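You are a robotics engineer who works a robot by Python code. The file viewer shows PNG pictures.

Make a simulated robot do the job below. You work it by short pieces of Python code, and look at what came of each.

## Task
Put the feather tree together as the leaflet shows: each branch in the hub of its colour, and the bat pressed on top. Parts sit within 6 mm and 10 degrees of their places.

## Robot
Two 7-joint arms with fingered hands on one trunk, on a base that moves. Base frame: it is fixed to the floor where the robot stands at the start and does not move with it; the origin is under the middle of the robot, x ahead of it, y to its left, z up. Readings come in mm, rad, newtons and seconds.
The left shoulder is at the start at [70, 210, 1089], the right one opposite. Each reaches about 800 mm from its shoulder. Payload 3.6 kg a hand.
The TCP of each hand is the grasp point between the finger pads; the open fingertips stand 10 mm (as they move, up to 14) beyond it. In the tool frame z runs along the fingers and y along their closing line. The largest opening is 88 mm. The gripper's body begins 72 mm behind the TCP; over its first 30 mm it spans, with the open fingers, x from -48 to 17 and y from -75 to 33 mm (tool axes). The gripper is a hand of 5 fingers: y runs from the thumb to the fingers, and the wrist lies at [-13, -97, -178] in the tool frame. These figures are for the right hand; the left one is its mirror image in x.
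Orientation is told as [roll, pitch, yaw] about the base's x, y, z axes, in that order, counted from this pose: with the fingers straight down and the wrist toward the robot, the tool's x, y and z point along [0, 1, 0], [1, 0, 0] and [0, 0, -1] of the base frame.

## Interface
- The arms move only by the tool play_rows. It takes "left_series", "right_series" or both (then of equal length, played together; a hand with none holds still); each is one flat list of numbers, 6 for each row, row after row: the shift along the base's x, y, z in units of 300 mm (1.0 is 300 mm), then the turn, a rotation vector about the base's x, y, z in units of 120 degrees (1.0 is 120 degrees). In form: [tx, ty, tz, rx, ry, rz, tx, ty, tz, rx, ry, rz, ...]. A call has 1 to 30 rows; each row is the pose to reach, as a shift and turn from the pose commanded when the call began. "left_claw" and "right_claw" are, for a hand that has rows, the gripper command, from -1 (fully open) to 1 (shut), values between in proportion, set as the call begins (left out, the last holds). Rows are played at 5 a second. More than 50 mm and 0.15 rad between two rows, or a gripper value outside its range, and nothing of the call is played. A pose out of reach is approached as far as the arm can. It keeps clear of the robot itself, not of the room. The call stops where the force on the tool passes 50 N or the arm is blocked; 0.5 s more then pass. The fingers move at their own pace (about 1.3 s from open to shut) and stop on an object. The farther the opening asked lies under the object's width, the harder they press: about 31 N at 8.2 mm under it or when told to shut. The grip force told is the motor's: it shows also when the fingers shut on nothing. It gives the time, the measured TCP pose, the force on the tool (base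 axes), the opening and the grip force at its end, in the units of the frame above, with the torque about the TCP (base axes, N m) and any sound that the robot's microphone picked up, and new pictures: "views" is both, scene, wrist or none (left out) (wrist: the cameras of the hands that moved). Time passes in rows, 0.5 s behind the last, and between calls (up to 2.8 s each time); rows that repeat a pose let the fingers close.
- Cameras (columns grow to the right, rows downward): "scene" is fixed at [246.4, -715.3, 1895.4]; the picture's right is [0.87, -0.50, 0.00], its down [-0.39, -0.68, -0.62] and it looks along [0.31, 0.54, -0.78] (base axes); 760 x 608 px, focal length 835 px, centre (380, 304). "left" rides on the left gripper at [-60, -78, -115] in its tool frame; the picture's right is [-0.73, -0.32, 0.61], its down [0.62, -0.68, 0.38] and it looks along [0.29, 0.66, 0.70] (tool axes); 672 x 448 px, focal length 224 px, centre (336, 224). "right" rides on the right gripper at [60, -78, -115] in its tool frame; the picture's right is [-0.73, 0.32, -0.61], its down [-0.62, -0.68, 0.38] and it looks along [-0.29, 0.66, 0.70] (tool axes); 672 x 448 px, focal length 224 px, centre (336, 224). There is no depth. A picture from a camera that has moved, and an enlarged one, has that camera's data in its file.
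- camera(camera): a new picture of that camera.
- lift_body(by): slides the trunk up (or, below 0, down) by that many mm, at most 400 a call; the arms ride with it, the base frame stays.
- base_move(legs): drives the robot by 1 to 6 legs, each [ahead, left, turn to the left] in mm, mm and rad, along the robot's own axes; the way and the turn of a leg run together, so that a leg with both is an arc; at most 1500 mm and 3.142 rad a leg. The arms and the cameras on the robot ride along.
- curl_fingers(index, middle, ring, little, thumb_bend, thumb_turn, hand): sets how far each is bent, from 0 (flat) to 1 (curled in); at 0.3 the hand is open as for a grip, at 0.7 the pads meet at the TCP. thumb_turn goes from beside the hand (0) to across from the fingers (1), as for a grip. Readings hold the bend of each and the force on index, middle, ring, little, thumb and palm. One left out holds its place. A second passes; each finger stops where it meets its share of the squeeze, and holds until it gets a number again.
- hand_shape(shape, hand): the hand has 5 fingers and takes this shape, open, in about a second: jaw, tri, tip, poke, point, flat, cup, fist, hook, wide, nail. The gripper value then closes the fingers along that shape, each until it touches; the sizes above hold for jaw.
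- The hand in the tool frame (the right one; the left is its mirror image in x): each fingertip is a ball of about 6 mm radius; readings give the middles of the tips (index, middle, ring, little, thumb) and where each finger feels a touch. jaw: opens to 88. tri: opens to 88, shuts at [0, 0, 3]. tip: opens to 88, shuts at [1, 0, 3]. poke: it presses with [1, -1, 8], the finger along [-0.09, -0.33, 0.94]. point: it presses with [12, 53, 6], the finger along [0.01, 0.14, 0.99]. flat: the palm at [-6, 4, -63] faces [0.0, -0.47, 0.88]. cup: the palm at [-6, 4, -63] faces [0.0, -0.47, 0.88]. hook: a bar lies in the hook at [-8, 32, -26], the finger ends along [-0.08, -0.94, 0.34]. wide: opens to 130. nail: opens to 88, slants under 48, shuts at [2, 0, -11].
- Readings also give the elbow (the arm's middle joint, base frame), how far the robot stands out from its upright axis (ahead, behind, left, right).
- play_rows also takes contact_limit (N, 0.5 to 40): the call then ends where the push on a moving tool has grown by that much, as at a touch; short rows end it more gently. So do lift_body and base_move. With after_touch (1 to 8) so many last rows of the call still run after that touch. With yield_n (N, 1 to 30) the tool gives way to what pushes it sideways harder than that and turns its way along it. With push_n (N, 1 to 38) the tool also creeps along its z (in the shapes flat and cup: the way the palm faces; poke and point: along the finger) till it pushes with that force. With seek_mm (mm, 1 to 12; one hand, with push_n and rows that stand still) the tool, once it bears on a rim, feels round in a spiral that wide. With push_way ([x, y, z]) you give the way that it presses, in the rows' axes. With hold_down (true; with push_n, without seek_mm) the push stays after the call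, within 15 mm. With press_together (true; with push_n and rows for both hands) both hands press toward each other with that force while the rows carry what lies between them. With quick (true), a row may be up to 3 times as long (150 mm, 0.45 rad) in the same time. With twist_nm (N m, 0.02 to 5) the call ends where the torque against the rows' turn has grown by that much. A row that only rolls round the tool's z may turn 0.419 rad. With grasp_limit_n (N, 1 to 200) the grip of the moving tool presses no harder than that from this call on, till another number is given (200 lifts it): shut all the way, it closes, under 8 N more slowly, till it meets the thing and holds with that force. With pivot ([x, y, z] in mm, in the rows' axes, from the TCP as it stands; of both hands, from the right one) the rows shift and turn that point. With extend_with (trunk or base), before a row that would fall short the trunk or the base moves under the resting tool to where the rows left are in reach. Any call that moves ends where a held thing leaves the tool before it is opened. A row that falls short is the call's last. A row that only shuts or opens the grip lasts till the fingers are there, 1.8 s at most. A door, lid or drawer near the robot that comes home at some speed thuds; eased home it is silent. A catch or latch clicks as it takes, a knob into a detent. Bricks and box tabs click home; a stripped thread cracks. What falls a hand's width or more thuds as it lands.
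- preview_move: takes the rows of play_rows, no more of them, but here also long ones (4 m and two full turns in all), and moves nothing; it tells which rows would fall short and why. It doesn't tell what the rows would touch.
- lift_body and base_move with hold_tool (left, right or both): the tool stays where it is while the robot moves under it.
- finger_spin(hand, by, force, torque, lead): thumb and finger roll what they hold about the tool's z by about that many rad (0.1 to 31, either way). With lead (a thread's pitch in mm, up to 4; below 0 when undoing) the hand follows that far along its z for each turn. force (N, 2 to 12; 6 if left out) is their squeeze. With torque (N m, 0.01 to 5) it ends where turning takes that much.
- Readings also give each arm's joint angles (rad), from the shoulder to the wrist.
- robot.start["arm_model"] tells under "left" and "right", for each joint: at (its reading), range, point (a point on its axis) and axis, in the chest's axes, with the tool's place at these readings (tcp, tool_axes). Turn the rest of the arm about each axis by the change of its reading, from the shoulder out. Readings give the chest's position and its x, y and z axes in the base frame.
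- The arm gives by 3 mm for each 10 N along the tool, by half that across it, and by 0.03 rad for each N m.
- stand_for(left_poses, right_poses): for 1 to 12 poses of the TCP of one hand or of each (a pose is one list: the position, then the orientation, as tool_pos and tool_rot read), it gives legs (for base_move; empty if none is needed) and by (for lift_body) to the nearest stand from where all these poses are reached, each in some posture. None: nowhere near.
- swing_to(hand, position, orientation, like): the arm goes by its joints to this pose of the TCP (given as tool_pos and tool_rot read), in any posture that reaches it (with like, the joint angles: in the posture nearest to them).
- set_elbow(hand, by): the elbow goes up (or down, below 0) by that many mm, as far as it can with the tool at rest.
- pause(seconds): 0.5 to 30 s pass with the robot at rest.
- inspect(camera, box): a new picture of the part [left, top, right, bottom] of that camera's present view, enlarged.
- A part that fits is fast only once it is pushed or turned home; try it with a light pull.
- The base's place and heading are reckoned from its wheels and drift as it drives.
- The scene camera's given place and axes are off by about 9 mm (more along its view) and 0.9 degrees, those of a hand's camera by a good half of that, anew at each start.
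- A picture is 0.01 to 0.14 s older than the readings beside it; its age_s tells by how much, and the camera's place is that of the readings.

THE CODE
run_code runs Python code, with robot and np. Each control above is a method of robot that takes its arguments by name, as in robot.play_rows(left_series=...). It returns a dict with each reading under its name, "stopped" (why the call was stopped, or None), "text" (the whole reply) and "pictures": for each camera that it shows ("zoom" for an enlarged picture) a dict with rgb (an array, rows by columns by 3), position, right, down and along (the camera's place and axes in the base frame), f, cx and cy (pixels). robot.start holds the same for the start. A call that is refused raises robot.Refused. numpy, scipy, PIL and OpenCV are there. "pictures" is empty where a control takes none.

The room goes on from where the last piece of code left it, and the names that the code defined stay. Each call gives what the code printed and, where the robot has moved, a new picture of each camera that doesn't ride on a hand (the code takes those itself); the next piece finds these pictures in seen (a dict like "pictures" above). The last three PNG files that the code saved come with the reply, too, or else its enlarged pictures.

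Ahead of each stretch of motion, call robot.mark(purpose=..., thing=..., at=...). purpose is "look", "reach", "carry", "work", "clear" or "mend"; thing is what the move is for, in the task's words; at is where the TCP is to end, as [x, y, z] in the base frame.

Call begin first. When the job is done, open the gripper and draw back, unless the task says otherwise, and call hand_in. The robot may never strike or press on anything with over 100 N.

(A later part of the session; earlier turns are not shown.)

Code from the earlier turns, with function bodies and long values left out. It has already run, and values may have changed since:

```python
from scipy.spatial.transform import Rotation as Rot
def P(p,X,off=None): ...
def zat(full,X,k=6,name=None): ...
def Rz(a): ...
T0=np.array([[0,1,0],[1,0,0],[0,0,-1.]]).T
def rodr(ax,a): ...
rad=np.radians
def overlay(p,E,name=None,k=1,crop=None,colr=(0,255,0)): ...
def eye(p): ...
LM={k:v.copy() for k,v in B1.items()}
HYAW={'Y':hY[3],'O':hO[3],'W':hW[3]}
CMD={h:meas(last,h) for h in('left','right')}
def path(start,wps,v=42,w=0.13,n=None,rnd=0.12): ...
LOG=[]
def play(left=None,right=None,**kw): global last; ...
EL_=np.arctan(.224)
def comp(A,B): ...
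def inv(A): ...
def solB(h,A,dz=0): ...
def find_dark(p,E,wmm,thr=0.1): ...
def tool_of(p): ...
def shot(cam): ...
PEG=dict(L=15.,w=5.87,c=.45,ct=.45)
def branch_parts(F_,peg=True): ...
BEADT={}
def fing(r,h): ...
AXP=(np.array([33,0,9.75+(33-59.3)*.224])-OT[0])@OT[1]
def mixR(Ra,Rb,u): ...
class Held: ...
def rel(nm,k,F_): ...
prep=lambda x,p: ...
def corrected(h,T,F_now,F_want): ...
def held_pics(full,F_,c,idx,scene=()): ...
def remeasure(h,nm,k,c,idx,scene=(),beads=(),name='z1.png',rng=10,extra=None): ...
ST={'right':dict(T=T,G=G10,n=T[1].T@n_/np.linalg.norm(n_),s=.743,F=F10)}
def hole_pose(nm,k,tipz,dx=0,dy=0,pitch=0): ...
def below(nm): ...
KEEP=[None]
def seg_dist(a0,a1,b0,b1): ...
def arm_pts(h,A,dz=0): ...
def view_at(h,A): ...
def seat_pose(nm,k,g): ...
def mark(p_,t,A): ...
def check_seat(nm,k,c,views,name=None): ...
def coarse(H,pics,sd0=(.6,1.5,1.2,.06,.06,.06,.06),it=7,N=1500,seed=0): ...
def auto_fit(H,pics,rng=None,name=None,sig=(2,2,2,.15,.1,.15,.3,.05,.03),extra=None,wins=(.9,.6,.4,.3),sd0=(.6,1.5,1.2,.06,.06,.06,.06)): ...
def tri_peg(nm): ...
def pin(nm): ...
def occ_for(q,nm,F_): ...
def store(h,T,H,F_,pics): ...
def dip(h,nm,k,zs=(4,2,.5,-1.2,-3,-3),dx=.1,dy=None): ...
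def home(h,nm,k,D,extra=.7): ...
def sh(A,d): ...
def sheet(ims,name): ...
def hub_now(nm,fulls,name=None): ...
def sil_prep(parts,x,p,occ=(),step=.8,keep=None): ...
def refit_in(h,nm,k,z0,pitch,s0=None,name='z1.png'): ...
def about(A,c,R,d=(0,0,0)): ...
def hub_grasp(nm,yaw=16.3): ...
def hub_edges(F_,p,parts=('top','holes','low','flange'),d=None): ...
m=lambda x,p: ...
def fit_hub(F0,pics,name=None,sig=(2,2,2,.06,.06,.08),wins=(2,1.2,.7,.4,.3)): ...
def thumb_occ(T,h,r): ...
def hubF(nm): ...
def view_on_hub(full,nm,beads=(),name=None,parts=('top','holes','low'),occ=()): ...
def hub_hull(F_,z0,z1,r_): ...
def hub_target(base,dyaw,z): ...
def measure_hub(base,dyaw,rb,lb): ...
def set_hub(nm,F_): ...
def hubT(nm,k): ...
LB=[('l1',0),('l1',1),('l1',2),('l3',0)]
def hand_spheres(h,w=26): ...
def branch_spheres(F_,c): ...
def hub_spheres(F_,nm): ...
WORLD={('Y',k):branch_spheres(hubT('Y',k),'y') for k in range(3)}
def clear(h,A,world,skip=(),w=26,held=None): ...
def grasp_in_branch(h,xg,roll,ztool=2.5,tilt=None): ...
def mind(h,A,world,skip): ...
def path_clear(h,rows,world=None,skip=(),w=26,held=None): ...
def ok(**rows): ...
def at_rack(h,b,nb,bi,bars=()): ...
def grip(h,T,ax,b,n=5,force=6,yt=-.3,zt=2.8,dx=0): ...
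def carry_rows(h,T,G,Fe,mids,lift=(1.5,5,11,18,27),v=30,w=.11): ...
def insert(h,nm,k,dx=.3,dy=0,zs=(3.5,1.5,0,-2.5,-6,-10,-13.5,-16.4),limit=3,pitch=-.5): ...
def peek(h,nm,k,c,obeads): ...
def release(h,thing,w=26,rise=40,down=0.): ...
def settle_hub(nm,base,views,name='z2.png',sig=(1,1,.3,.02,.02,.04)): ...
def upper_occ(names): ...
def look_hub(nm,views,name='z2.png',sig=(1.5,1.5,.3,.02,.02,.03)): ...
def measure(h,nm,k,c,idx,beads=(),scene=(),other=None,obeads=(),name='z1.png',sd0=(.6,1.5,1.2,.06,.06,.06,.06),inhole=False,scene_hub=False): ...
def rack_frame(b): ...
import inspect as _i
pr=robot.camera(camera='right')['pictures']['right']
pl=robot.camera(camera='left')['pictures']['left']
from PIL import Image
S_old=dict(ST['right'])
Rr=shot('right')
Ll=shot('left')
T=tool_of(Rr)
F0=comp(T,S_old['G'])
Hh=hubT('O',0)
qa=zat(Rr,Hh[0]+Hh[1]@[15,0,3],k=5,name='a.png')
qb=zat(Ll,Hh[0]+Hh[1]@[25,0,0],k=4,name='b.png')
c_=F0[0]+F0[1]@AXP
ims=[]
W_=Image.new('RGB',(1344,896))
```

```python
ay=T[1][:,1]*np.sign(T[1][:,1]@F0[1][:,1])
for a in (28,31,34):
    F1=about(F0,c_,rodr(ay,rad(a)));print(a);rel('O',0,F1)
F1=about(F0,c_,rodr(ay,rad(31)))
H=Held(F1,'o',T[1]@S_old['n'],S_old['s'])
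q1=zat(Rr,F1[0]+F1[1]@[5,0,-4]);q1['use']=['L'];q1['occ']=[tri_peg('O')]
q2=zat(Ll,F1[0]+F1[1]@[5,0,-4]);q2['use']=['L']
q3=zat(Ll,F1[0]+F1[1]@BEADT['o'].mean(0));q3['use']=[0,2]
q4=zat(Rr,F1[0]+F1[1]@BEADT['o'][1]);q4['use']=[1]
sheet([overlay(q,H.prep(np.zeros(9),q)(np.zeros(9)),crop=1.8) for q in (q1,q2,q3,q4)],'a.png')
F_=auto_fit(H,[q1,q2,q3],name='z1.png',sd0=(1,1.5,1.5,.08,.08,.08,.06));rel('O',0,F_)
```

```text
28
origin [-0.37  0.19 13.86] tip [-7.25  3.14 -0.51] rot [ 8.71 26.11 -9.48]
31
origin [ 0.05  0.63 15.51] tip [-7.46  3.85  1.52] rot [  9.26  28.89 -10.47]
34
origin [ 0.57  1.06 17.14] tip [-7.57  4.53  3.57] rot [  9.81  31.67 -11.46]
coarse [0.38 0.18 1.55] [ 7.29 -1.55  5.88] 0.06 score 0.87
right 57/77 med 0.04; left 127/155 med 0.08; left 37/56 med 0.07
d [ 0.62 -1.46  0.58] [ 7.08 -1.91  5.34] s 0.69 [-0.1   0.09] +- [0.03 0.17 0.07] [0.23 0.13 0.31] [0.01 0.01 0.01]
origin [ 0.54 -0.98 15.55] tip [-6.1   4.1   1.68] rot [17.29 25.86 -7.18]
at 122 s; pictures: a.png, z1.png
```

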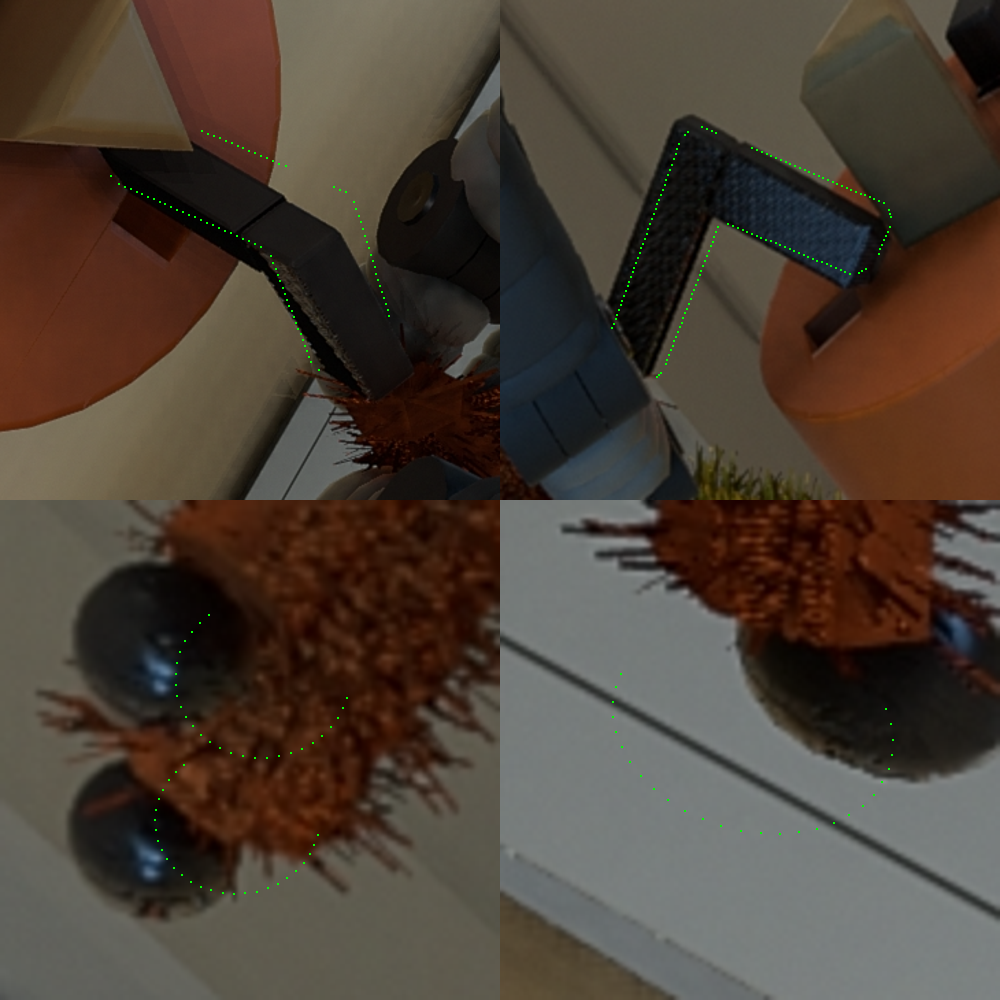

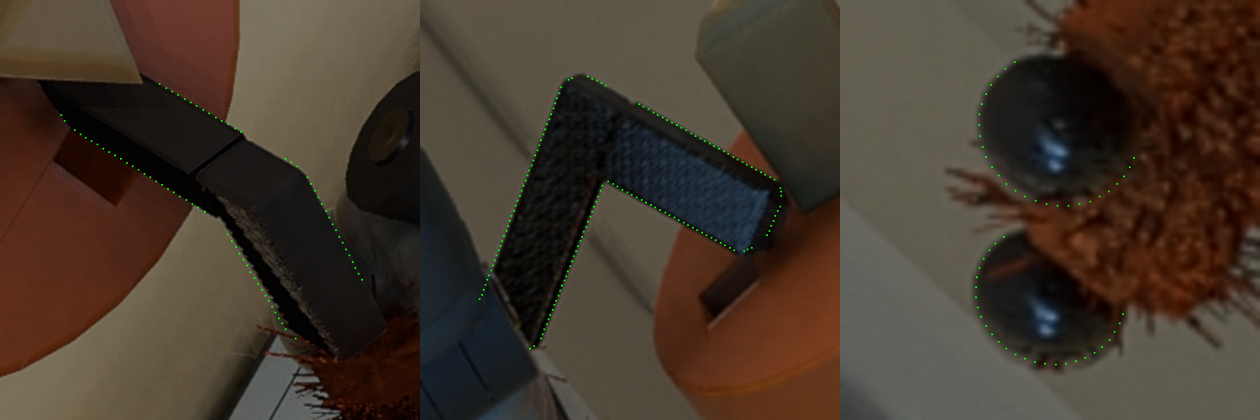

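```python
store('right',T,H,F_,[q1,q2,q3]);G=ST['right']['G']
def rpy(R):return np.degrees(Rot.from_matrix(R@T0.T).as_euler('xyz'))
print('now',CMD['right'][0],rpy(CMD['right'][1]))
print(WORLD.keys())
for k in (0,1):
    for z in (6,-16.2):
        A=comp(hole_pose('O',k,z),inv(G));s=solB('right',A)
        print(k,z,A[0],rpy(A[1]),'z axis',A[1][:,2],'margin',s[0],s[1],'clear',clear('right',A,WORLD,w=10),clear('right',A,WORLD,w=24),'cam',view_at('right',A)['pose'][0])
```

```text
axis [array([ 2.49, -1.57, -3.85]), array([-3.78, -0.61, -0.5 ]), array([-10.05,   0.35,   2.85])]
now [675.83 -44.5  943.6 ] [-18.52  19.04  96.29]
dict_keys([('Y', 0), ('Y', 1), ('Y', 2), 'Y', 'O', 'base', 'r1', 'r4', 'l1', 'l3', ('O', 2)])
0 6 [671.79 -41.03 964.39] [-50.53  29.73  90.79] z axis [ 0.78 -0.3  -0.55] margin 0.3001069890037642 [ 1.66  0.18 -2.25  2.09  0.43 -1.11  0.33] clear (22.6, 'O', 0) (23.1, 'O', 0) cam [ 542.   -101.47 1030.7 ]
0 -16.2 [672.54 -41.54 942.21] [-50.53  29.73  90.79] z axis [ 0.78 -0.3  -0.55] margin 0.30081180430786114 [ 1.58  0.18 -2.26  2.04  0.38 -1.11  0.33] clear (8.9, 'O', 11) (10.4, 'O', 11) cam [ 542.75 -101.98 1008.52]
1 6 [592.01 -24.52 961.31] [ -45.89   29.3  -146.97] z axis [-0.11  0.79 -0.61] margin 0.19993576985076666 [ 1.76  0.25 -2.37  1.74  2.63 -0.79  2.78] clear (24.3, 'O', 3) (25.2, 'O', 0) cam [ 707.02 -102.27 1036.3 ]
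1 -16.2 [592.76 -25.03 939.13] [ -45.89   29.3  -146.97] z axis [-0.11  0.79 -0.61] margin 0.20648692496227783 [ 1.69  0.25 -2.36  1.69  2.59 -0.78  2.78] clear (9.7, 'O', 11) (12.1, 'O', 11) cam [ 707.77 -102.78 1014.12]
at 122 s; pictures: none, as the robot has not moved
```

```python
Hh=hubT('O',0);Fn=ST['right']['F'];Tn=ST['right']['T']
def tipF(tip,R):return Hh[0]+Hh[1]@np.array(tip,float)+R@[0,0,PEG['L']],R
Rend=Rz(HYAW['O'])
wp=[tipF((-4.8,3,7),mixR(Fn[1],Rend,.12)),tipF((-1.5,0,9),mixR(Fn[1],Rend,.6)),tipF((.8,-2.5,5.0),Rend)]
W_=[corrected('right',Tn,Fn,f) for f in wp]
rows=path(CMD['right'],W_,v=10,w=.085);rows=rows+[rows[-1]]
for A in rows:
    Tq=(A[0]-CMD['right'][0]+Tn[0],A[1]@CMD['right'][1].T@Tn[1]);D=comp(inv(Hh),comp(Tq,G));print(A[0],D[0]+D[1]@[0,0,-16.2])
path_clear('right',rows,w=10);ok(right=rows)
print(LOG[-2]['right_joint angles'],LOG[-1]['right_joint angles'],LOG[-2]['chest position'],LOG[-1]['chest position'])
```

```text
[676.2  -44.42 946.78] [-5.56  3.64  3.93]
[676.8  -44.11 952.91] [-4.34  2.52  7.3 ]
[676.99 -43.71 956.23] [-3.34  1.57  7.91]
[677.18 -43.32 959.53] [-2.14  0.53  8.62]
[677.02 -42.96 961.48] [-1.12 -0.48  8.09]
[676.54 -42.63 962.18] [-0.25 -1.45  6.47]
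[676.18 -42.38 962.71] [ 0.52 -2.23  5.35]
[676.06 -42.3  962.89] [ 0.8 -2.5  5. ]
[676.06 -42.3  962.89] [ 0.8 -2.5  5. ]
clearance [((13.2, 'O', 0), -0.5), ((14.0, 'O', 0), 0), ((15.6, 'O', 0), 0.5)]
every row is in reach
[1.7, 0.328, -2.108, 1.908, 1.215, -0.745, -0.101] [1.632, 0.335, -2.122, 1.883, 1.122, -0.71, -0.061] [234.6, -49.1, 1286.1] [234.6, -49.2, 1286.1]
at 122 s; pictures: scene
```

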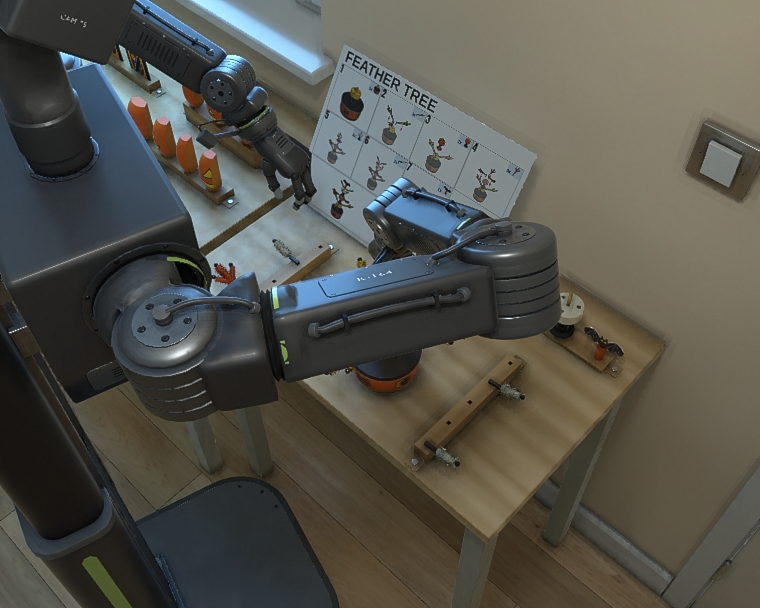

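```python
mark('mend','orange branch',rows[-1])
r=play(right=rows,contact_limit=5);fing(r,'right');assert not r['stopped']
Rr=shot('right');Ll=shot('left')
Image.fromarray(Rr['rgb']).resize((1008,672),Image.LANCZOS).save('a.png')
look_hub('O',[(Rr,()),(Ll,LB)],sig=(2.5,2.5,.3,.04,.04,.03))
```

```text
right rows 9 miss [-1.86 -0.9   1.31] [0.18 0.37 0.34] F [-0.4, -0.6, 0.0] T [-0.02, 0.03, 0.02] w 6.6 4.6 q [1.59, 0.267, -2.176, 2.098, 0.433, -1.1, 0.243]
t 124.1 stopped None chest z 1285.8 ["right joints allow a turn about the tool's z of: [2.269, -1.92]"]
right tips [[6.6, 7.0, 2.5], [-7.2, 9.5, 2.5], [-0.7, -8.4, 2.1]] ff [1.5, 2.0, 0.0, 0.0, 3.4, 0.1] touch [[6.0, 4.1, -0.7], [-7.5, 5.7, 2.8], None, None, [-0.7, -5.0, 1.8]]
view right [ 0.12  0.12 -0.17] [0.01 0.   0.  ] inl 66 of 84 beads 0
view left [-0.42  0.26 -0.26] [0.01 0.03 0.  ] inl 56 of 106 beads 4
right 125/184 med 0.04; left 115/184 med 0.12
d [ 1.54 -2.82 -0.31] [ 2.51  1.38 -0.26] +- [0.03 0.03 0.03] [0.09 0.11 0.17]
O on Y [-0.13 -0.74 70.06] [ 0.64 -0.04 -0.15]
at 124 s; pictures: scene, a.png, z2.png
```

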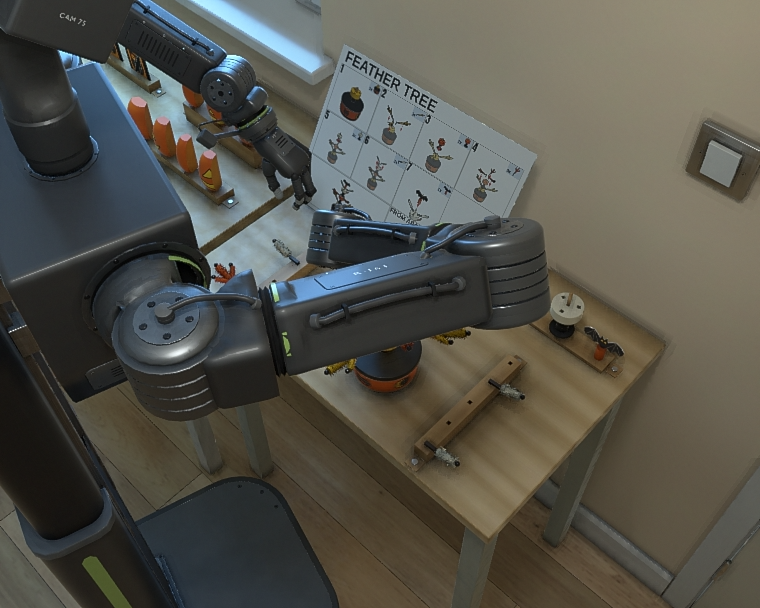

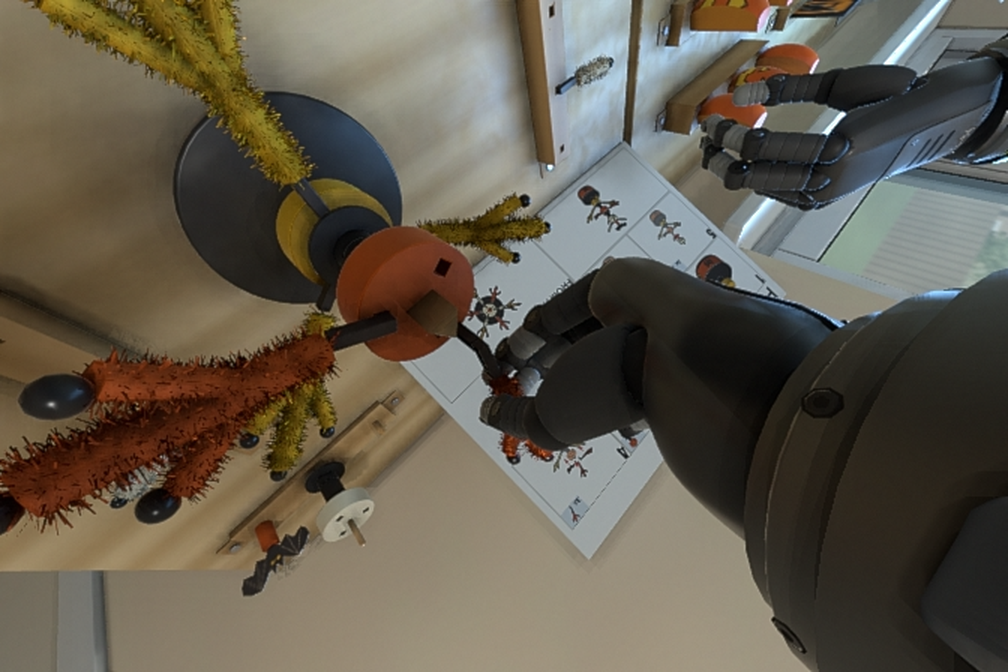

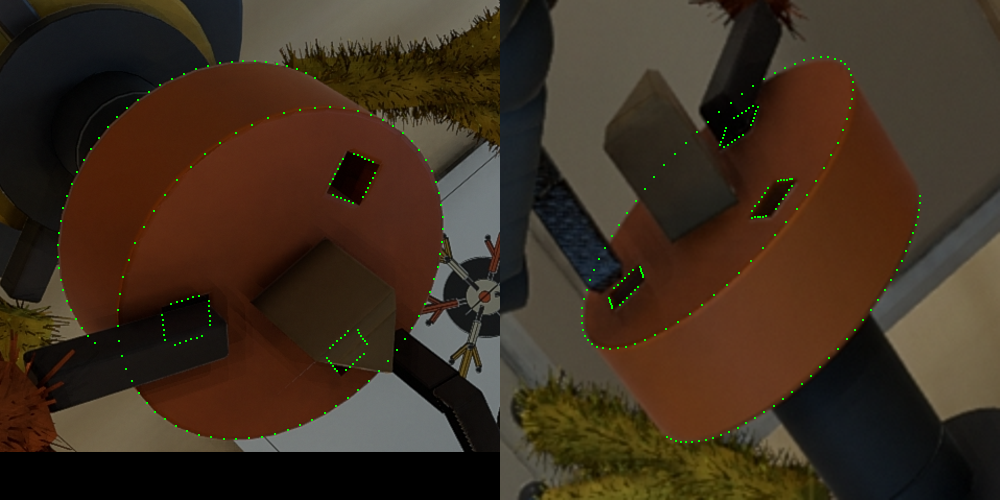

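```python
def remeasure(h,nm,k,c,Rr,Ll,own=([1],),oth=(['L'],),name='z1.png',sd0=(.6,1,1,.05,.05,.05,.05),inhole=False,hand_occ=None):
    S=ST[h];full,fo=(Rr,Ll) if h=='right' else (Ll,Rr);KEEP[0]=below(nm) if inhole else None
    T=tool_of(full);F0=comp(T,S['G']);H=Held(F0,c,T[1]@S['n'],S['s']);pics=[]
    for f_,u in [(full,['L'])]+[(full,u) for u in own]+[(fo,u) for u in oth]:
        q=zat(f_,F0[0]+F0[1]@([5,0,-4] if u[0] in('L','bar') else BEADT[c][u].mean(0)));q['use']=list(u)
        e=(eye(q)-F0[0])[:2];q['occ']=([pin(nm) if nm=='W' else tri_peg(nm)] if e@(LM[nm,'c']-F0[0])[:2]>0.5*np.linalg.norm(e)*17 else [])+(list(hand_occ) if hand_occ is not None and f_ is fo else []);pics.append(q)
    F_=auto_fit(H,pics,name=name,sd0=sd0);D=rel(nm,k,F_);store(h,T,H,F_,pics);print('tool-cmd',T[0]-CMD[h][0]);KEEP[0]=None;return D
S_b=dict(ST['right'])
Tq=tool_of(Rr);rel('O',0,comp(Tq,ST['right']['G']))
D=remeasure('right','O',0,'o',Rr,Ll,own=([1],[0]))
zat(Ll,hubT('O',0)[0]+[20,0,15],k=4,name='a.png');zat(Rr,hubT('O',0)[0]+[40,0,20],k=4,name='b.png');
```

```text
origin [-0.64  1.62 22.25] tip [-0.67  1.58  6.05] rot [-0.15  0.12  0.43]
coarse [-1.14  0.76  0.12] [ 5.88 -7.21 -5.79] 0.05 score 0.74
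right 66/82 med 0.16; right 25/28 med 0.08; right 23/28 med 0.07; left 77/153 med 0.04
d [ 0.62  3.98 -3.66] [ 6.68 -5.84 -3.24] s 0.718 [0.13 0.03] +- [0.03 0.12 0.1 ] [0.34 0.15 0.26] [0.01 0.01 0.01]
origin [-0.06  5.59 18.58] tip [1.59 7.4  2.57] rot [ 6.54 -5.7  -2.82]
axis [array([ 3.38,  0.19, -4.13]), array([-3.07,  0.25, -0.98]), array([-9.52,  0.31,  2.16])]
tool-cmd [-1.94 -0.52  0.2 ]
at 124 s; pictures: z1.png, a.png, b.png
```

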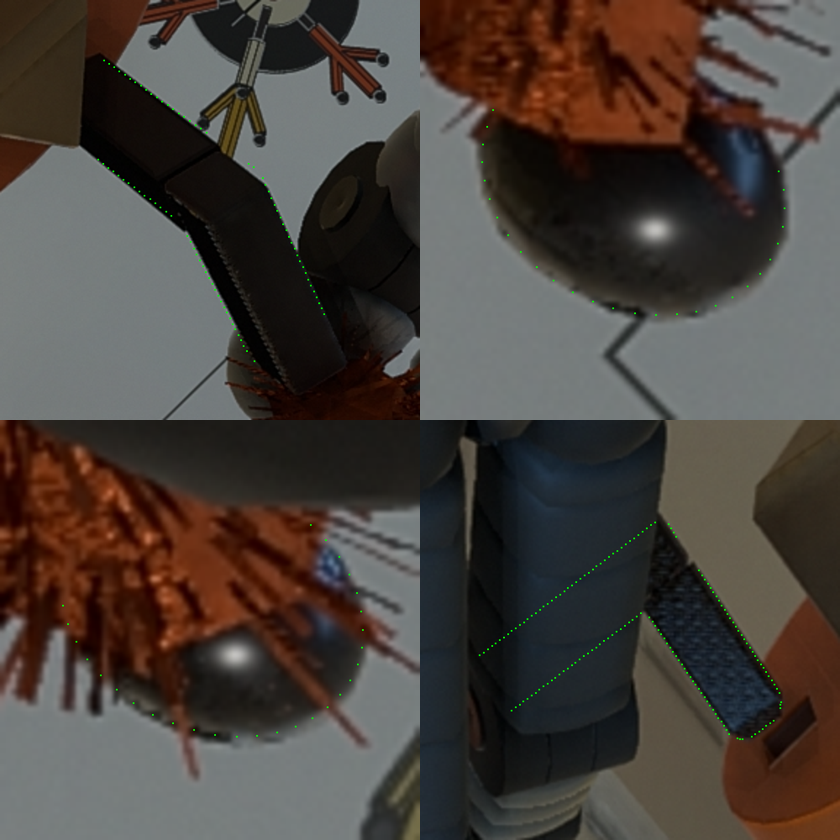

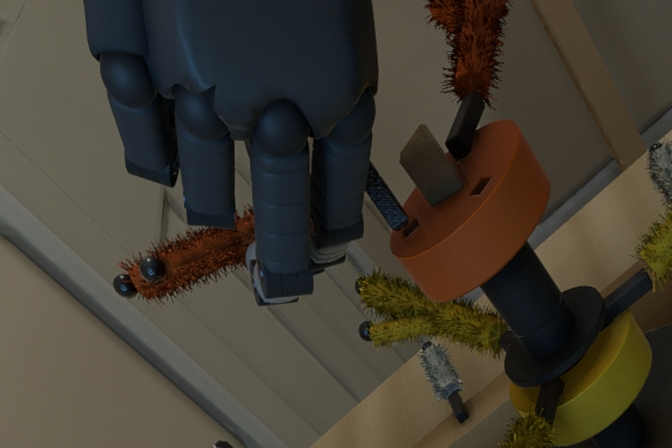

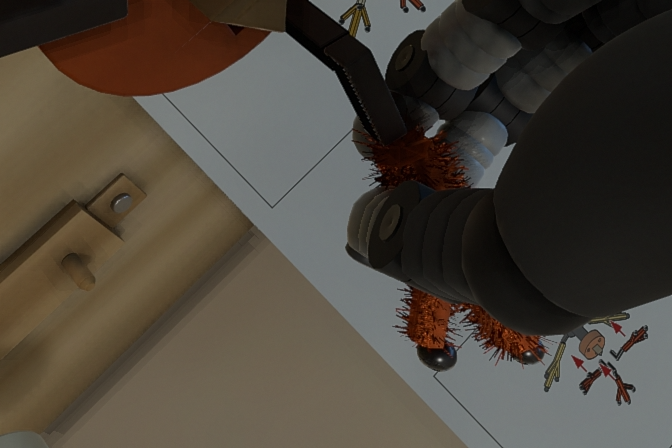

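```python
def refit(h,nm,k,c,specs,sig=(2,2,2,.15,.1,.15,.3,.15,.15),wins=(1.0,.7,.5,.35,.3),name='z1.png',x0=None):
    S=ST[h];T=S['T'];F0=S['F'];H=Held(F0,c,T[1]@S['n'],S['s']);pics=[]
    for f_,u,kw in specs:
        q=zat(f_,F0[0]+F0[1]@([5,0,-4] if u[0] in('L','bar') else BEADT[c][u].mean(0)));q['use']=list(u);q.update(kw);pics.append(q)
    F_=H.fit(pics,x0,sig=sig,wins=wins,name=name);D=rel(nm,k,F_);store(h,T,H,F_,pics);print('n',ST[h]['n']);return D
Fc=ST['right']['F']
inb=lambda X:(X-Fc[0])@Fc[1]
specs=[(Rr,['L'],dict(occ=[tri_peg('O')])),(Rr,[1],{}),(Rr,[0],{}),(Ll,['L'],dict(keep=lambda X:inb(X)[2]<(3 if inb(X)[0]<-1 else -2))),(Ll,[0,2],{})]
D=refit('right','O',0,'o',specs,wins=(2,1.4,1,.7,.5,.35))
D=refit('right','O',0,'o',specs)
```

```text
right 68/81 med 0.11; right 25/28 med 0.11; right 22/28 med 0.12; left 68/69 med 0.05; left 31/56 med 0.16
d [-0.02 -0.15  0.33] [0.81 0.34 0.39] s 0.722 [-0.01  0.04] +- [0.03 0.08 0.12] [0.23 0.14 0.18] [0.   0.01 0.02]
origin [-0.12  5.41 18.89] tip [1.45 7.45 2.89] rot [ 7.34 -5.41 -2.37]
axis [array([ 3.28,  0.02, -4.17]), array([-3.16,  0.13, -1.01]), array([-9.6 ,  0.23,  2.15])]
n [-0.05  1.   -0.05]
right 67/81 med 0.11; right 26/28 med 0.07; right 22/28 med 0.11; left 68/68 med 0.05; left 32/56 med 0.14
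d [ 0.01 -0.    0.  ] [ 0.   -0.01 -0.01] s 0.722 [ 0. -0.] +- [0.03 0.08 0.11] [0.23 0.13 0.17] [0.   0.01 0.02]
origin [-0.11  5.41 18.89] tip [1.46 7.45 2.89] rot [ 7.34 -5.41 -2.37]
axis [array([ 3.27,  0.02, -4.17]), array([-3.17,  0.12, -1.  ]), array([-9.61,  0.23,  2.16])]
n [-0.05  1.   -0.05]
at 124 s; pictures: z1.png
```

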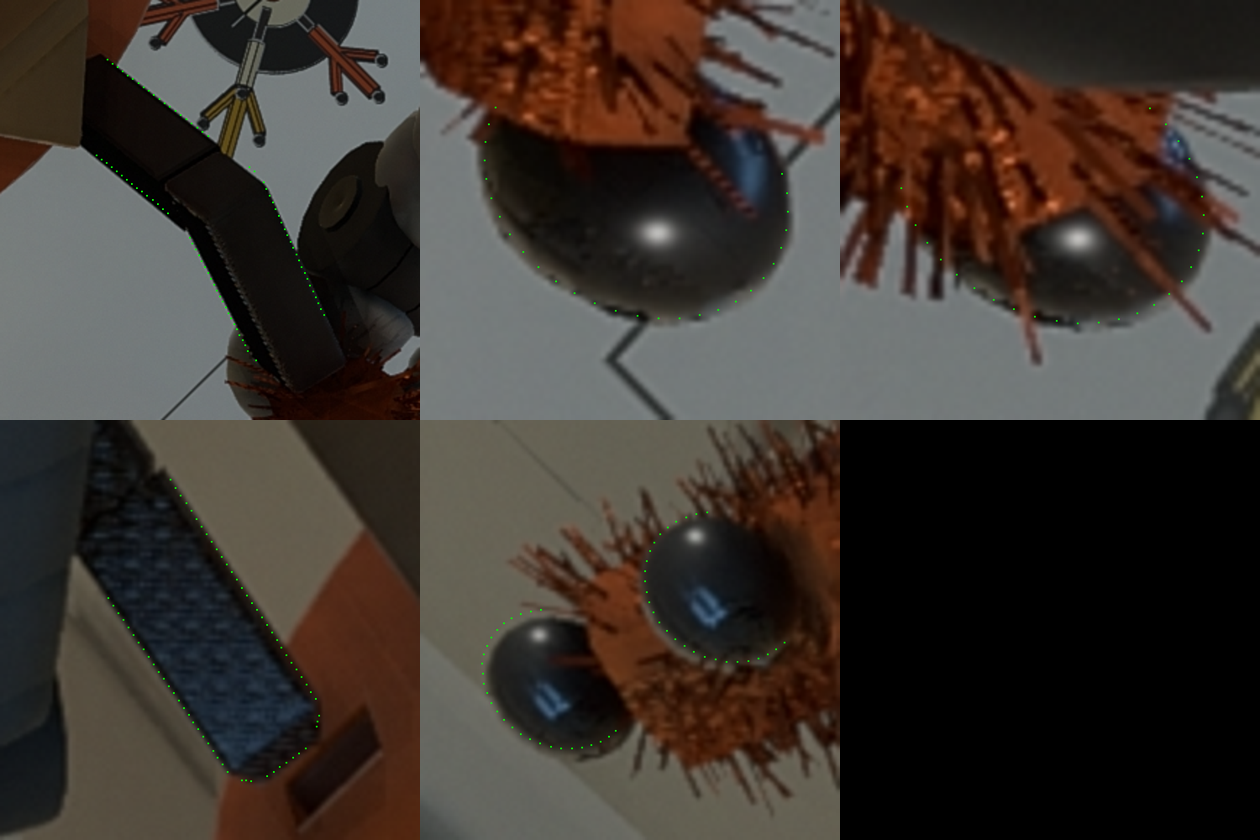

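```python
S=ST['right'];Hh=hubT('O',0)
Fw=hole_pose('O',0,3.2,dx=.5,pitch=-.5)
Fm=tipF((1.2,4,4.6),mixR(S['F'][1],Fw[1],.45))
W_=[corrected('right',S['T'],S['F'],f) for f in (Fm,Fw)]
rows=path(CMD['right'],W_,v=5,w=.06);rows+=[rows[-1]]
As=corrected('right',S['T'],S['F'],hole_pose('O',0,-16.4));print(rpy(As[1]),clear('right',As,WORLD,w=8),clear('right',As,WORLD,w=24),solB('right',As)[0])
path_clear('right',rows,w=10);ok(right=rows)
r=play(right=rows,contact_limit=4);fing(r,'right');assert not r['stopped']
Rr=shot('right');Ll=shot('left')
look_hub('O',[(Rr,()),(Ll,LB)])
def follow(h,full):
    S=ST[h];S['T']=tool_of(full);S['F']=comp(S['T'],S['G'])
follow('right',Rr);rel('O',0,ST['right']['F'])
Fc=ST['right']['F']
specs=[(Rr,['L'],dict(occ=[tri_peg('O')])),(Rr,[1],{}),(Rr,[0],{}),(Ll,['L'],dict(keep=lambda X:inb(X)[2]<(3 if inb(X)[0]<-1 else -2))),(Ll,[0,2],{})]
D=refit('right','O',0,'o',specs,wins=(2,1.4,1,.7,.5,.35));print('tool-cmd',ST['right']['T'][0]-CMD['right'][0])
```

```text
[-44.5   36.55  96.17] (10.4, 'O', 5) (14.4, 'O', 5) 0.34023680905075215
clearance [((20.5, 'O', 3), 4), ((20.5, 'O', 3), 5), ((20.5, 'O', 3), 4.5)]
every row is in reach
right rows 6 miss [-2.98 -1.83 -0.34] [0.34 0.14 0.04] F [-1.3, 0.3, 1.1] T [-0.03, 0.03, 0.01] w 5.7 4.3 q [1.58, 0.223, -2.15, 2.037, 0.588, -1.129, 0.061]
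t 125.9 stopped None chest z 1291.8 ["right joints allow a turn about the tool's z of: [0.698, -1.571]"]
right tips [[7.2, 7.3, 4.2], [-7.2, 9.5, 2.5], [-1.3, -9.2, 1.9]] ff [0.8, 2.2, 0.0, 0.0, 3.2, 0.0] touch [[6.2, 5.1, -0.9], [-7.8, 5.8, 3.1], None, None, [-0.5, -4.7, 0.1]]
view right [ 0.46 -0.4   0.44] [-0.   -0.01 -0.01] inl 66 of 81 beads 0
view left [-0.36  0.3  -0.24] [0.01 0.04 0.01] inl 58 of 112 beads 4
right 128/184 med 0.05; left 126/184 med 0.13
d [-0.03 -0.04 -0.09] [ 0.17 -0.05  0.04] +- [0.03 0.03 0.03] [0.1  0.11 0.15]
O on Y [-0.16 -0.78 69.97] [ 0.81 -0.09 -0.1 ]
origin [ 0.22 -0.09 19.11] tip [ 0.44 -0.12  2.91] rot [-0.1  -0.76 -0.27]
right 66/94 med 0.10; right 23/28 med 0.07; right 15/28 med 0.16; left 51/61 med 0.05; left 42/56 med 0.06
d [ 0.17 -0.36  1.11] [-3.23  1.41 -0.73] s 0.731 [-0.03  0.01] +- [0.03 0.08 0.1 ] [0.22 0.12 0.18] [0.   0.01 0.02]
origin [ 0.37 -0.44 20.22] tip [ 0.18 -1.38  4.05] rot [-3.32  0.65 -1.02]
axis [array([ 2.79, -0.41, -4.09]), array([-3.58, -0.19, -0.81]), array([-9.96,  0.02,  2.47])]
n [-0.04  1.   -0.08]
tool-cmd [-2.06 -0.88 -0.  ]
at 126 s; pictures: scene, z2.png, z1.png
```

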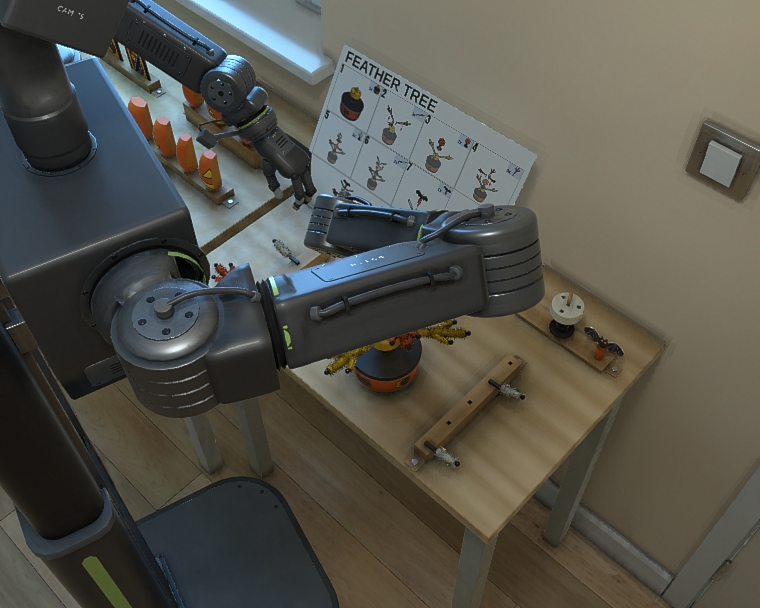

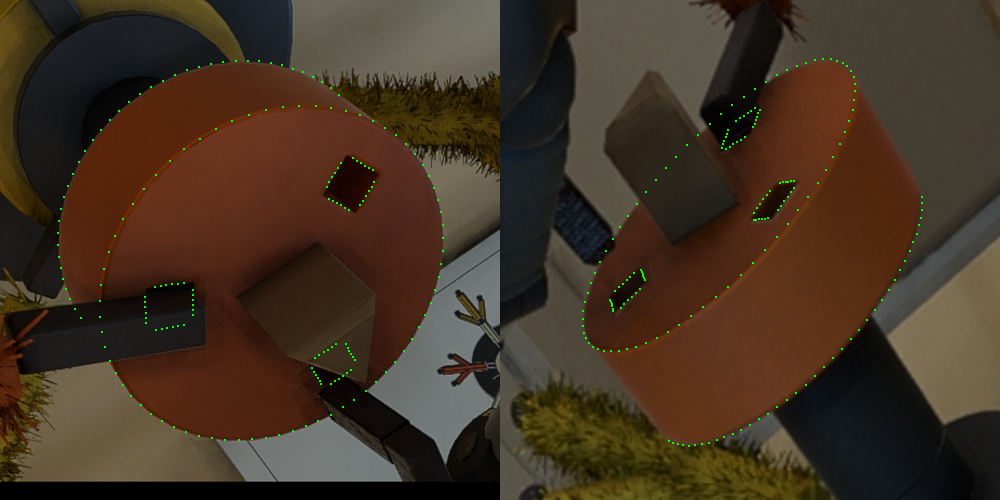

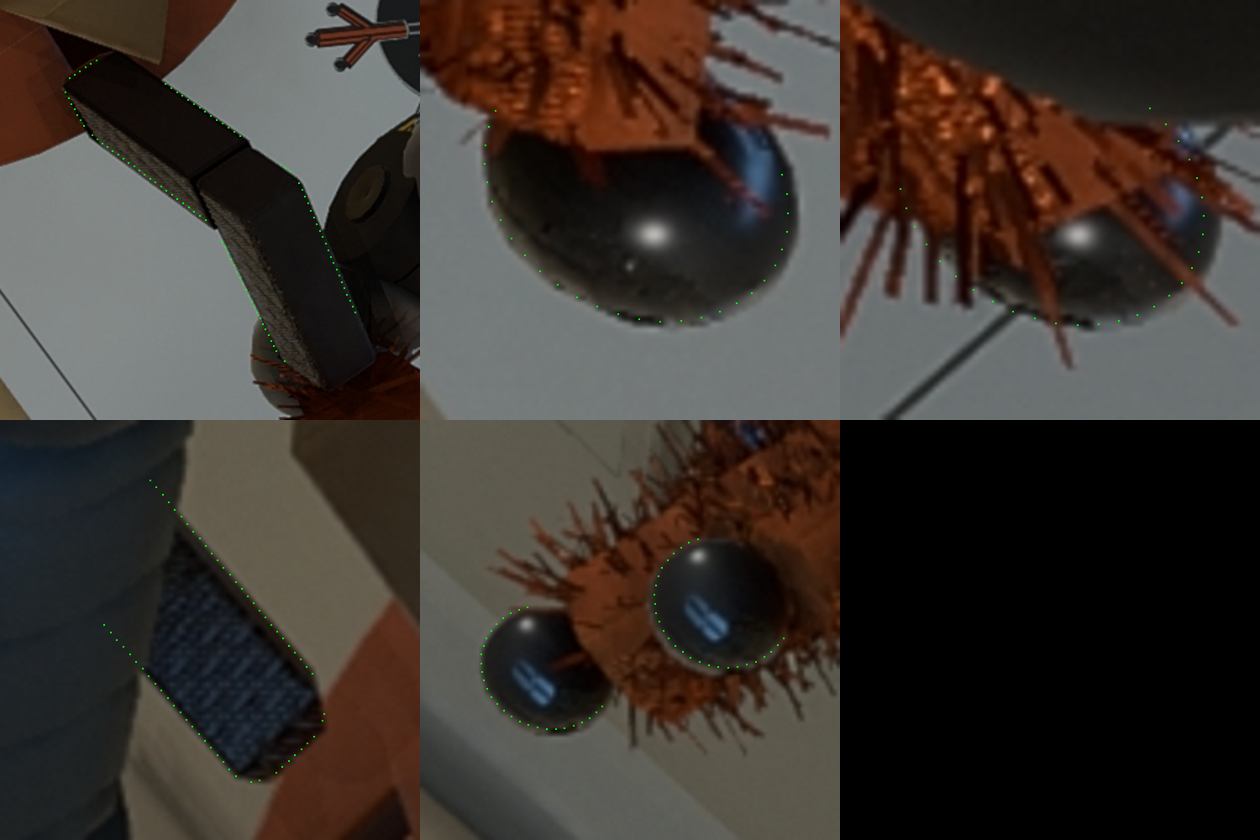

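```python
specs=[(Rr,['L'],dict(occ=[tri_peg('O')])),(Rr,[1],{}),(Ll,['L'],dict(keep=lambda X:inb(X)[2]<-6)),(Ll,[0,2],{})]
for it in range(2):D=refit('right','O',0,'o',specs,wins=(1,.8,.6,.5,.4,.35),name=None)
H=ST['right']['H'];q=ST['right']['pics'][0]
E=H.prep(H.x,q)(H.x);im=overlay(q,E,k=2);Image.fromarray((255*(np.asarray(im)/255.)**.55).astype('uint8')).save('a.png')
i,f,n,sc=find_dark(q,E,.7);print(np.c_[i,P(q,E[i,0]),((P(q,E[i,0])-f)*n).sum(1)/sc][::2])
```

```text
right 70/95 med 0.10; right 22/28 med 0.10; left 38/38 med 0.05; left 40/56 med 0.06
d [0.04 0.   0.06] [-0.31  0.13 -0.26] s 0.725 [-0.    0.02] +- [0.05 0.09 0.1 ] [0.27 0.13 0.28] [0.01 0.01 0.02]
origin [ 0.41 -0.43 20.28] tip [ 0.18 -1.46  4.11] rot [-3.62  0.78 -1.28]
axis [array([ 2.76, -0.45, -4.02]), array([-3.6 , -0.25, -0.71]), array([-9.96, -0.04,  2.59])]
n [-0.05  0.99 -0.09]
right 71/95 med 0.10; right 22/28 med 0.07; left 38/38 med 0.05; left 40/56 med 0.06
d [-0.    0.02 -0.03] [-0.   -0.03  0.  ] s 0.725 [ 0. -0.] +- [0.05 0.09 0.1 ] [0.27 0.13 0.28] [0.01 0.01 0.02]
origin [ 0.41 -0.42 20.25] tip [ 0.19 -1.44  4.08] rot [-3.62  0.75 -1.27]
axis [array([ 2.78, -0.43, -4.02]), array([-3.59, -0.23, -0.72]), array([-9.95, -0.02,  2.58])]
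n [-0.04  1.   -0.09]
[[  0.   376.01 331.58  -0.18]
 [  2.   372.4  324.15   0.73]
 [  4.   368.73 316.61  -0.79]
 [  6.   365.01 308.95  -0.02]
 [  8.   361.23 301.17   0.06]
 [ 10.   357.4  293.28   0.06]
 [ 12.   353.5  285.26   0.05]
 [ 14.   349.54 277.11   0.04]
 [ 16.   345.52 268.84   0.04]
 [ 18.   341.44 260.43   0.04]
 [ 20.   379.33 204.25   0.12]
 [ 22.   386.15 208.93   0.12]
 [ 24.   394.18 221.32  -0.11]
 [ 26.   398.17 230.79  -0.11]
 [ 28.   402.09 240.11  -0.12]
 [ 30.   405.94 249.26  -0.06]
 [ 32.   409.73 258.26   0.05]
 [ 34.   413.46 267.12   0.07]
 [ 36.   417.12 275.82   0.06]
 [ 38.   420.72 284.39   0.08]
 [ 40.   424.27 292.81   0.09]
 [ 42.   427.76 301.1    0.08]
 [ 44.   381.56 338.23  -0.79]
 [ 46.   242.39 173.95  -0.  ]
 [ 48.   238.38 166.47   0.75]
 [ 50.   234.32 158.89   0.38]
 [ 52.   234.87 145.12  -0.15]
 [ 54.   242.09 140.36  -0.04]
 [ 56.   249.3  135.62   0.02]
 [ 58.   299.27 148.8   -0.1 ]
 [ 60.   306.64 153.86  -0.11]
 [ 62.   314.08 158.96  -0.1 ]
 [ 64.   321.59 164.11  -0.1 ]
 [ 66.   329.17 169.32  -0.09]
 [ 68.   336.83 174.57  -0.09]
 [ 70.   344.56 179.88  -0.09]
 [ 72.   352.37 185.23  -0.08]
 [ 74.   324.42 238.75  -0.26]
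 [ 76.   316.66 233.07  -0.26]
 [ 78.   308.98 227.44  -0.24]
 [ 80.   301.37 221.87  -0.25]
 [ 82.   293.84 216.36  -0.23]
 [ 84.   286.38 210.89  -0.25]
 [ 86.   278.99 205.48  -0.21]
 [ 88.   271.67 200.12  -0.23]
 [ 90.   264.42 194.82  -0.22]
 [ 92.   257.24 189.56  -0.21]
 [ 94.   250.13 184.35  -0.15]]
at 126 s; pictures: a.png
```

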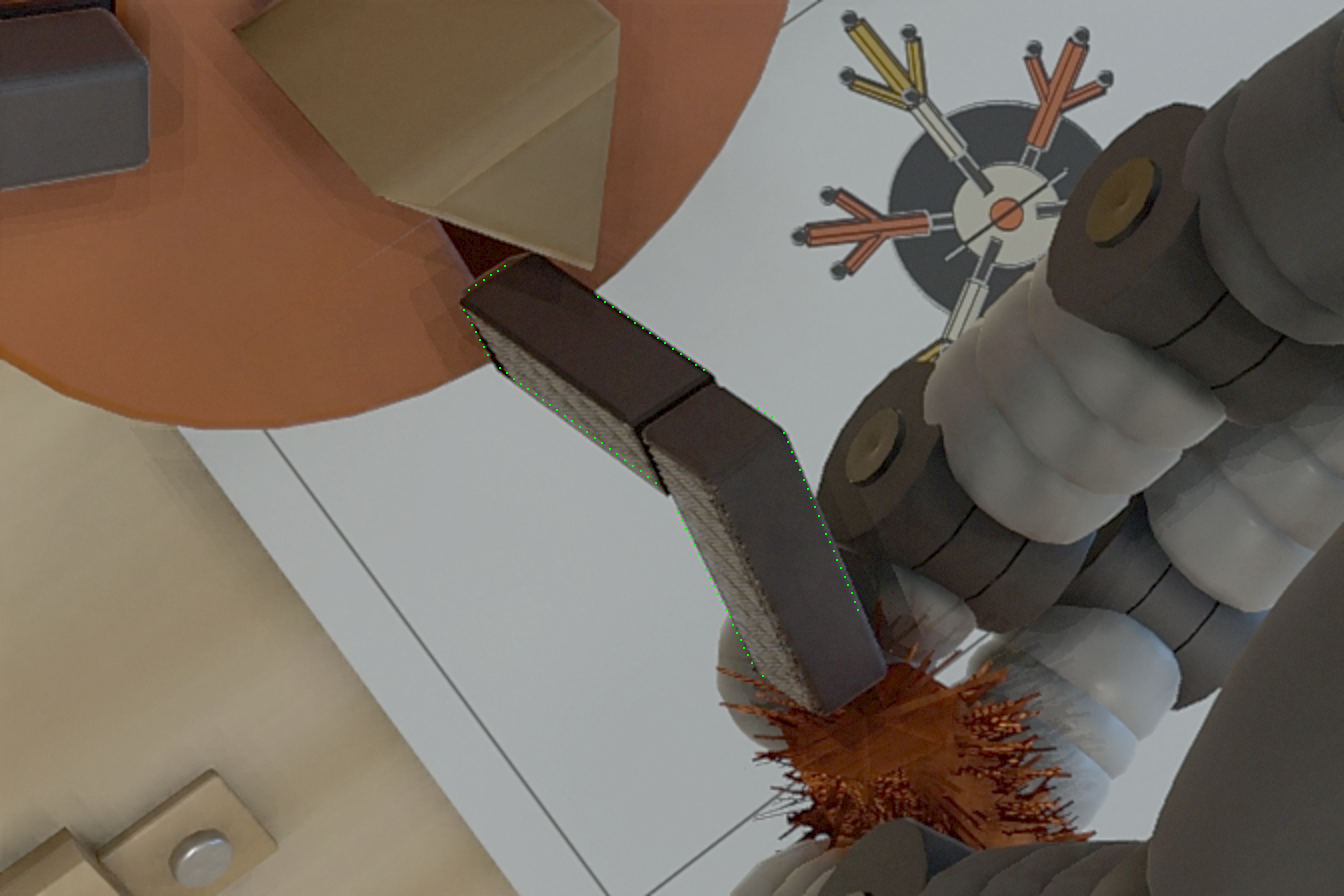

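```python
S=ST['right']
W_=[corrected('right',S['T'],S['F'],hole_pose('O',0,z,dx=.5,dy=0,pitch=-.5)) for z in (3.0,1.8,.6,-.6,-2,-3.5)]
rows=[((CMD['right'][0]+W_[0][0])/2,mixR(CMD['right'][1],W_[0][1],.6))]+W_
mark('carry','orange branch',corrected('right',S['T'],S['F'],hole_pose('O',0,-16.4)))
r=play(right=rows,contact_limit=2.5);fing(r,'right')
Rr=shot('right');Ll=shot('left')
look_hub('O',[(Rr,()),(Ll,LB)])
follow('right',Rr);rel('O',0,ST['right']['F']);print('tool-cmd',ST['right']['T'][0]-CMD['right'][0])
Fc=ST['right']['F'];KEEP[0]=below('O')
specs=[(Rr,['L'],dict(occ=[tri_peg('O')])),(Rr,[1],{}),(Ll,['L'],dict(keep=lambda X:inb(X)[2]<-6)),(Ll,[0,2],{})]
D=refit('right','O',0,'o',specs,wins=(2,1.4,1,.7,.5,.35));KEEP[0]=None
```

```text
right rows 7 miss [-1.08 -1.6   0.82] [0.19 0.19 0.15] F [-0.2, -0.1, 0.7] T [0.0, -0.01, 0.02] w 5.6 4.2 q [1.55, 0.272, -2.155, 2.051, 0.501, -1.072, 0.08]
t 127.7 stopped None chest z 1291.8 ["right joints allow a turn about the tool's z of: [2.443, -1.745]"]
right tips [[7.7, 6.6, 3.5], [-7.2, 9.5, 2.5], [-1.3, -9.2, 1.9]] ff [0.7, 2.9, 0.0, 0.1, 3.7, 0.0] touch [[6.2, 3.9, -2.1], [-7.2, 6.4, 2.7], None, None, [-0.6, -6.1, 0.8]]
view right [-0.43 -0.37 -0.07] [-0.    0.01 -0.  ] inl 63 of 83 beads 0
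view left [-0.35  0.33 -0.27] [0.   0.03 0.01] inl 62 of 111 beads 4
right 119/184 med 0.06; left 126/184 med 0.12
d [-0.83  0.45  0.04] [-0.43 -0.46  0.07] +- [0.03 0.03 0.03] [0.1  0.11 0.17]
O on Y [-0.99 -0.33 70.02] [ 0.38 -0.54 -0.04]
origin [ 1.45 -1.43 12.79] tip [ 1.43 -1.33 -3.41] rot [0.38 0.06 0.05]
tool-cmd [-1.65 -1.59  0.22]
right 38/80 med 0.18; right 25/28 med 0.05; left 33/33 med 0.07; left 16/56 med 0.39
d [-0.95  1.91  1.67] [-0.62  1.9  -4.04] s 0.65 [-0.01 -0.1 ] +- [0.09 0.13 0.16] [0.42 0.26 0.45] [0.01 0.01 0.03]
origin [ 0.5   0.46 14.47] tip [-0.06  0.41 -1.72] rot [-0.24  1.97 -3.98]
axis [array([ 2.82, -0.85, -5.08]), array([-3.32, -0.91, -1.38]), array([-9.46, -0.96,  2.33])]
n [ 0.04  1.   -0.02]
at 128 s; pictures: scene, z2.png, z1.png
```

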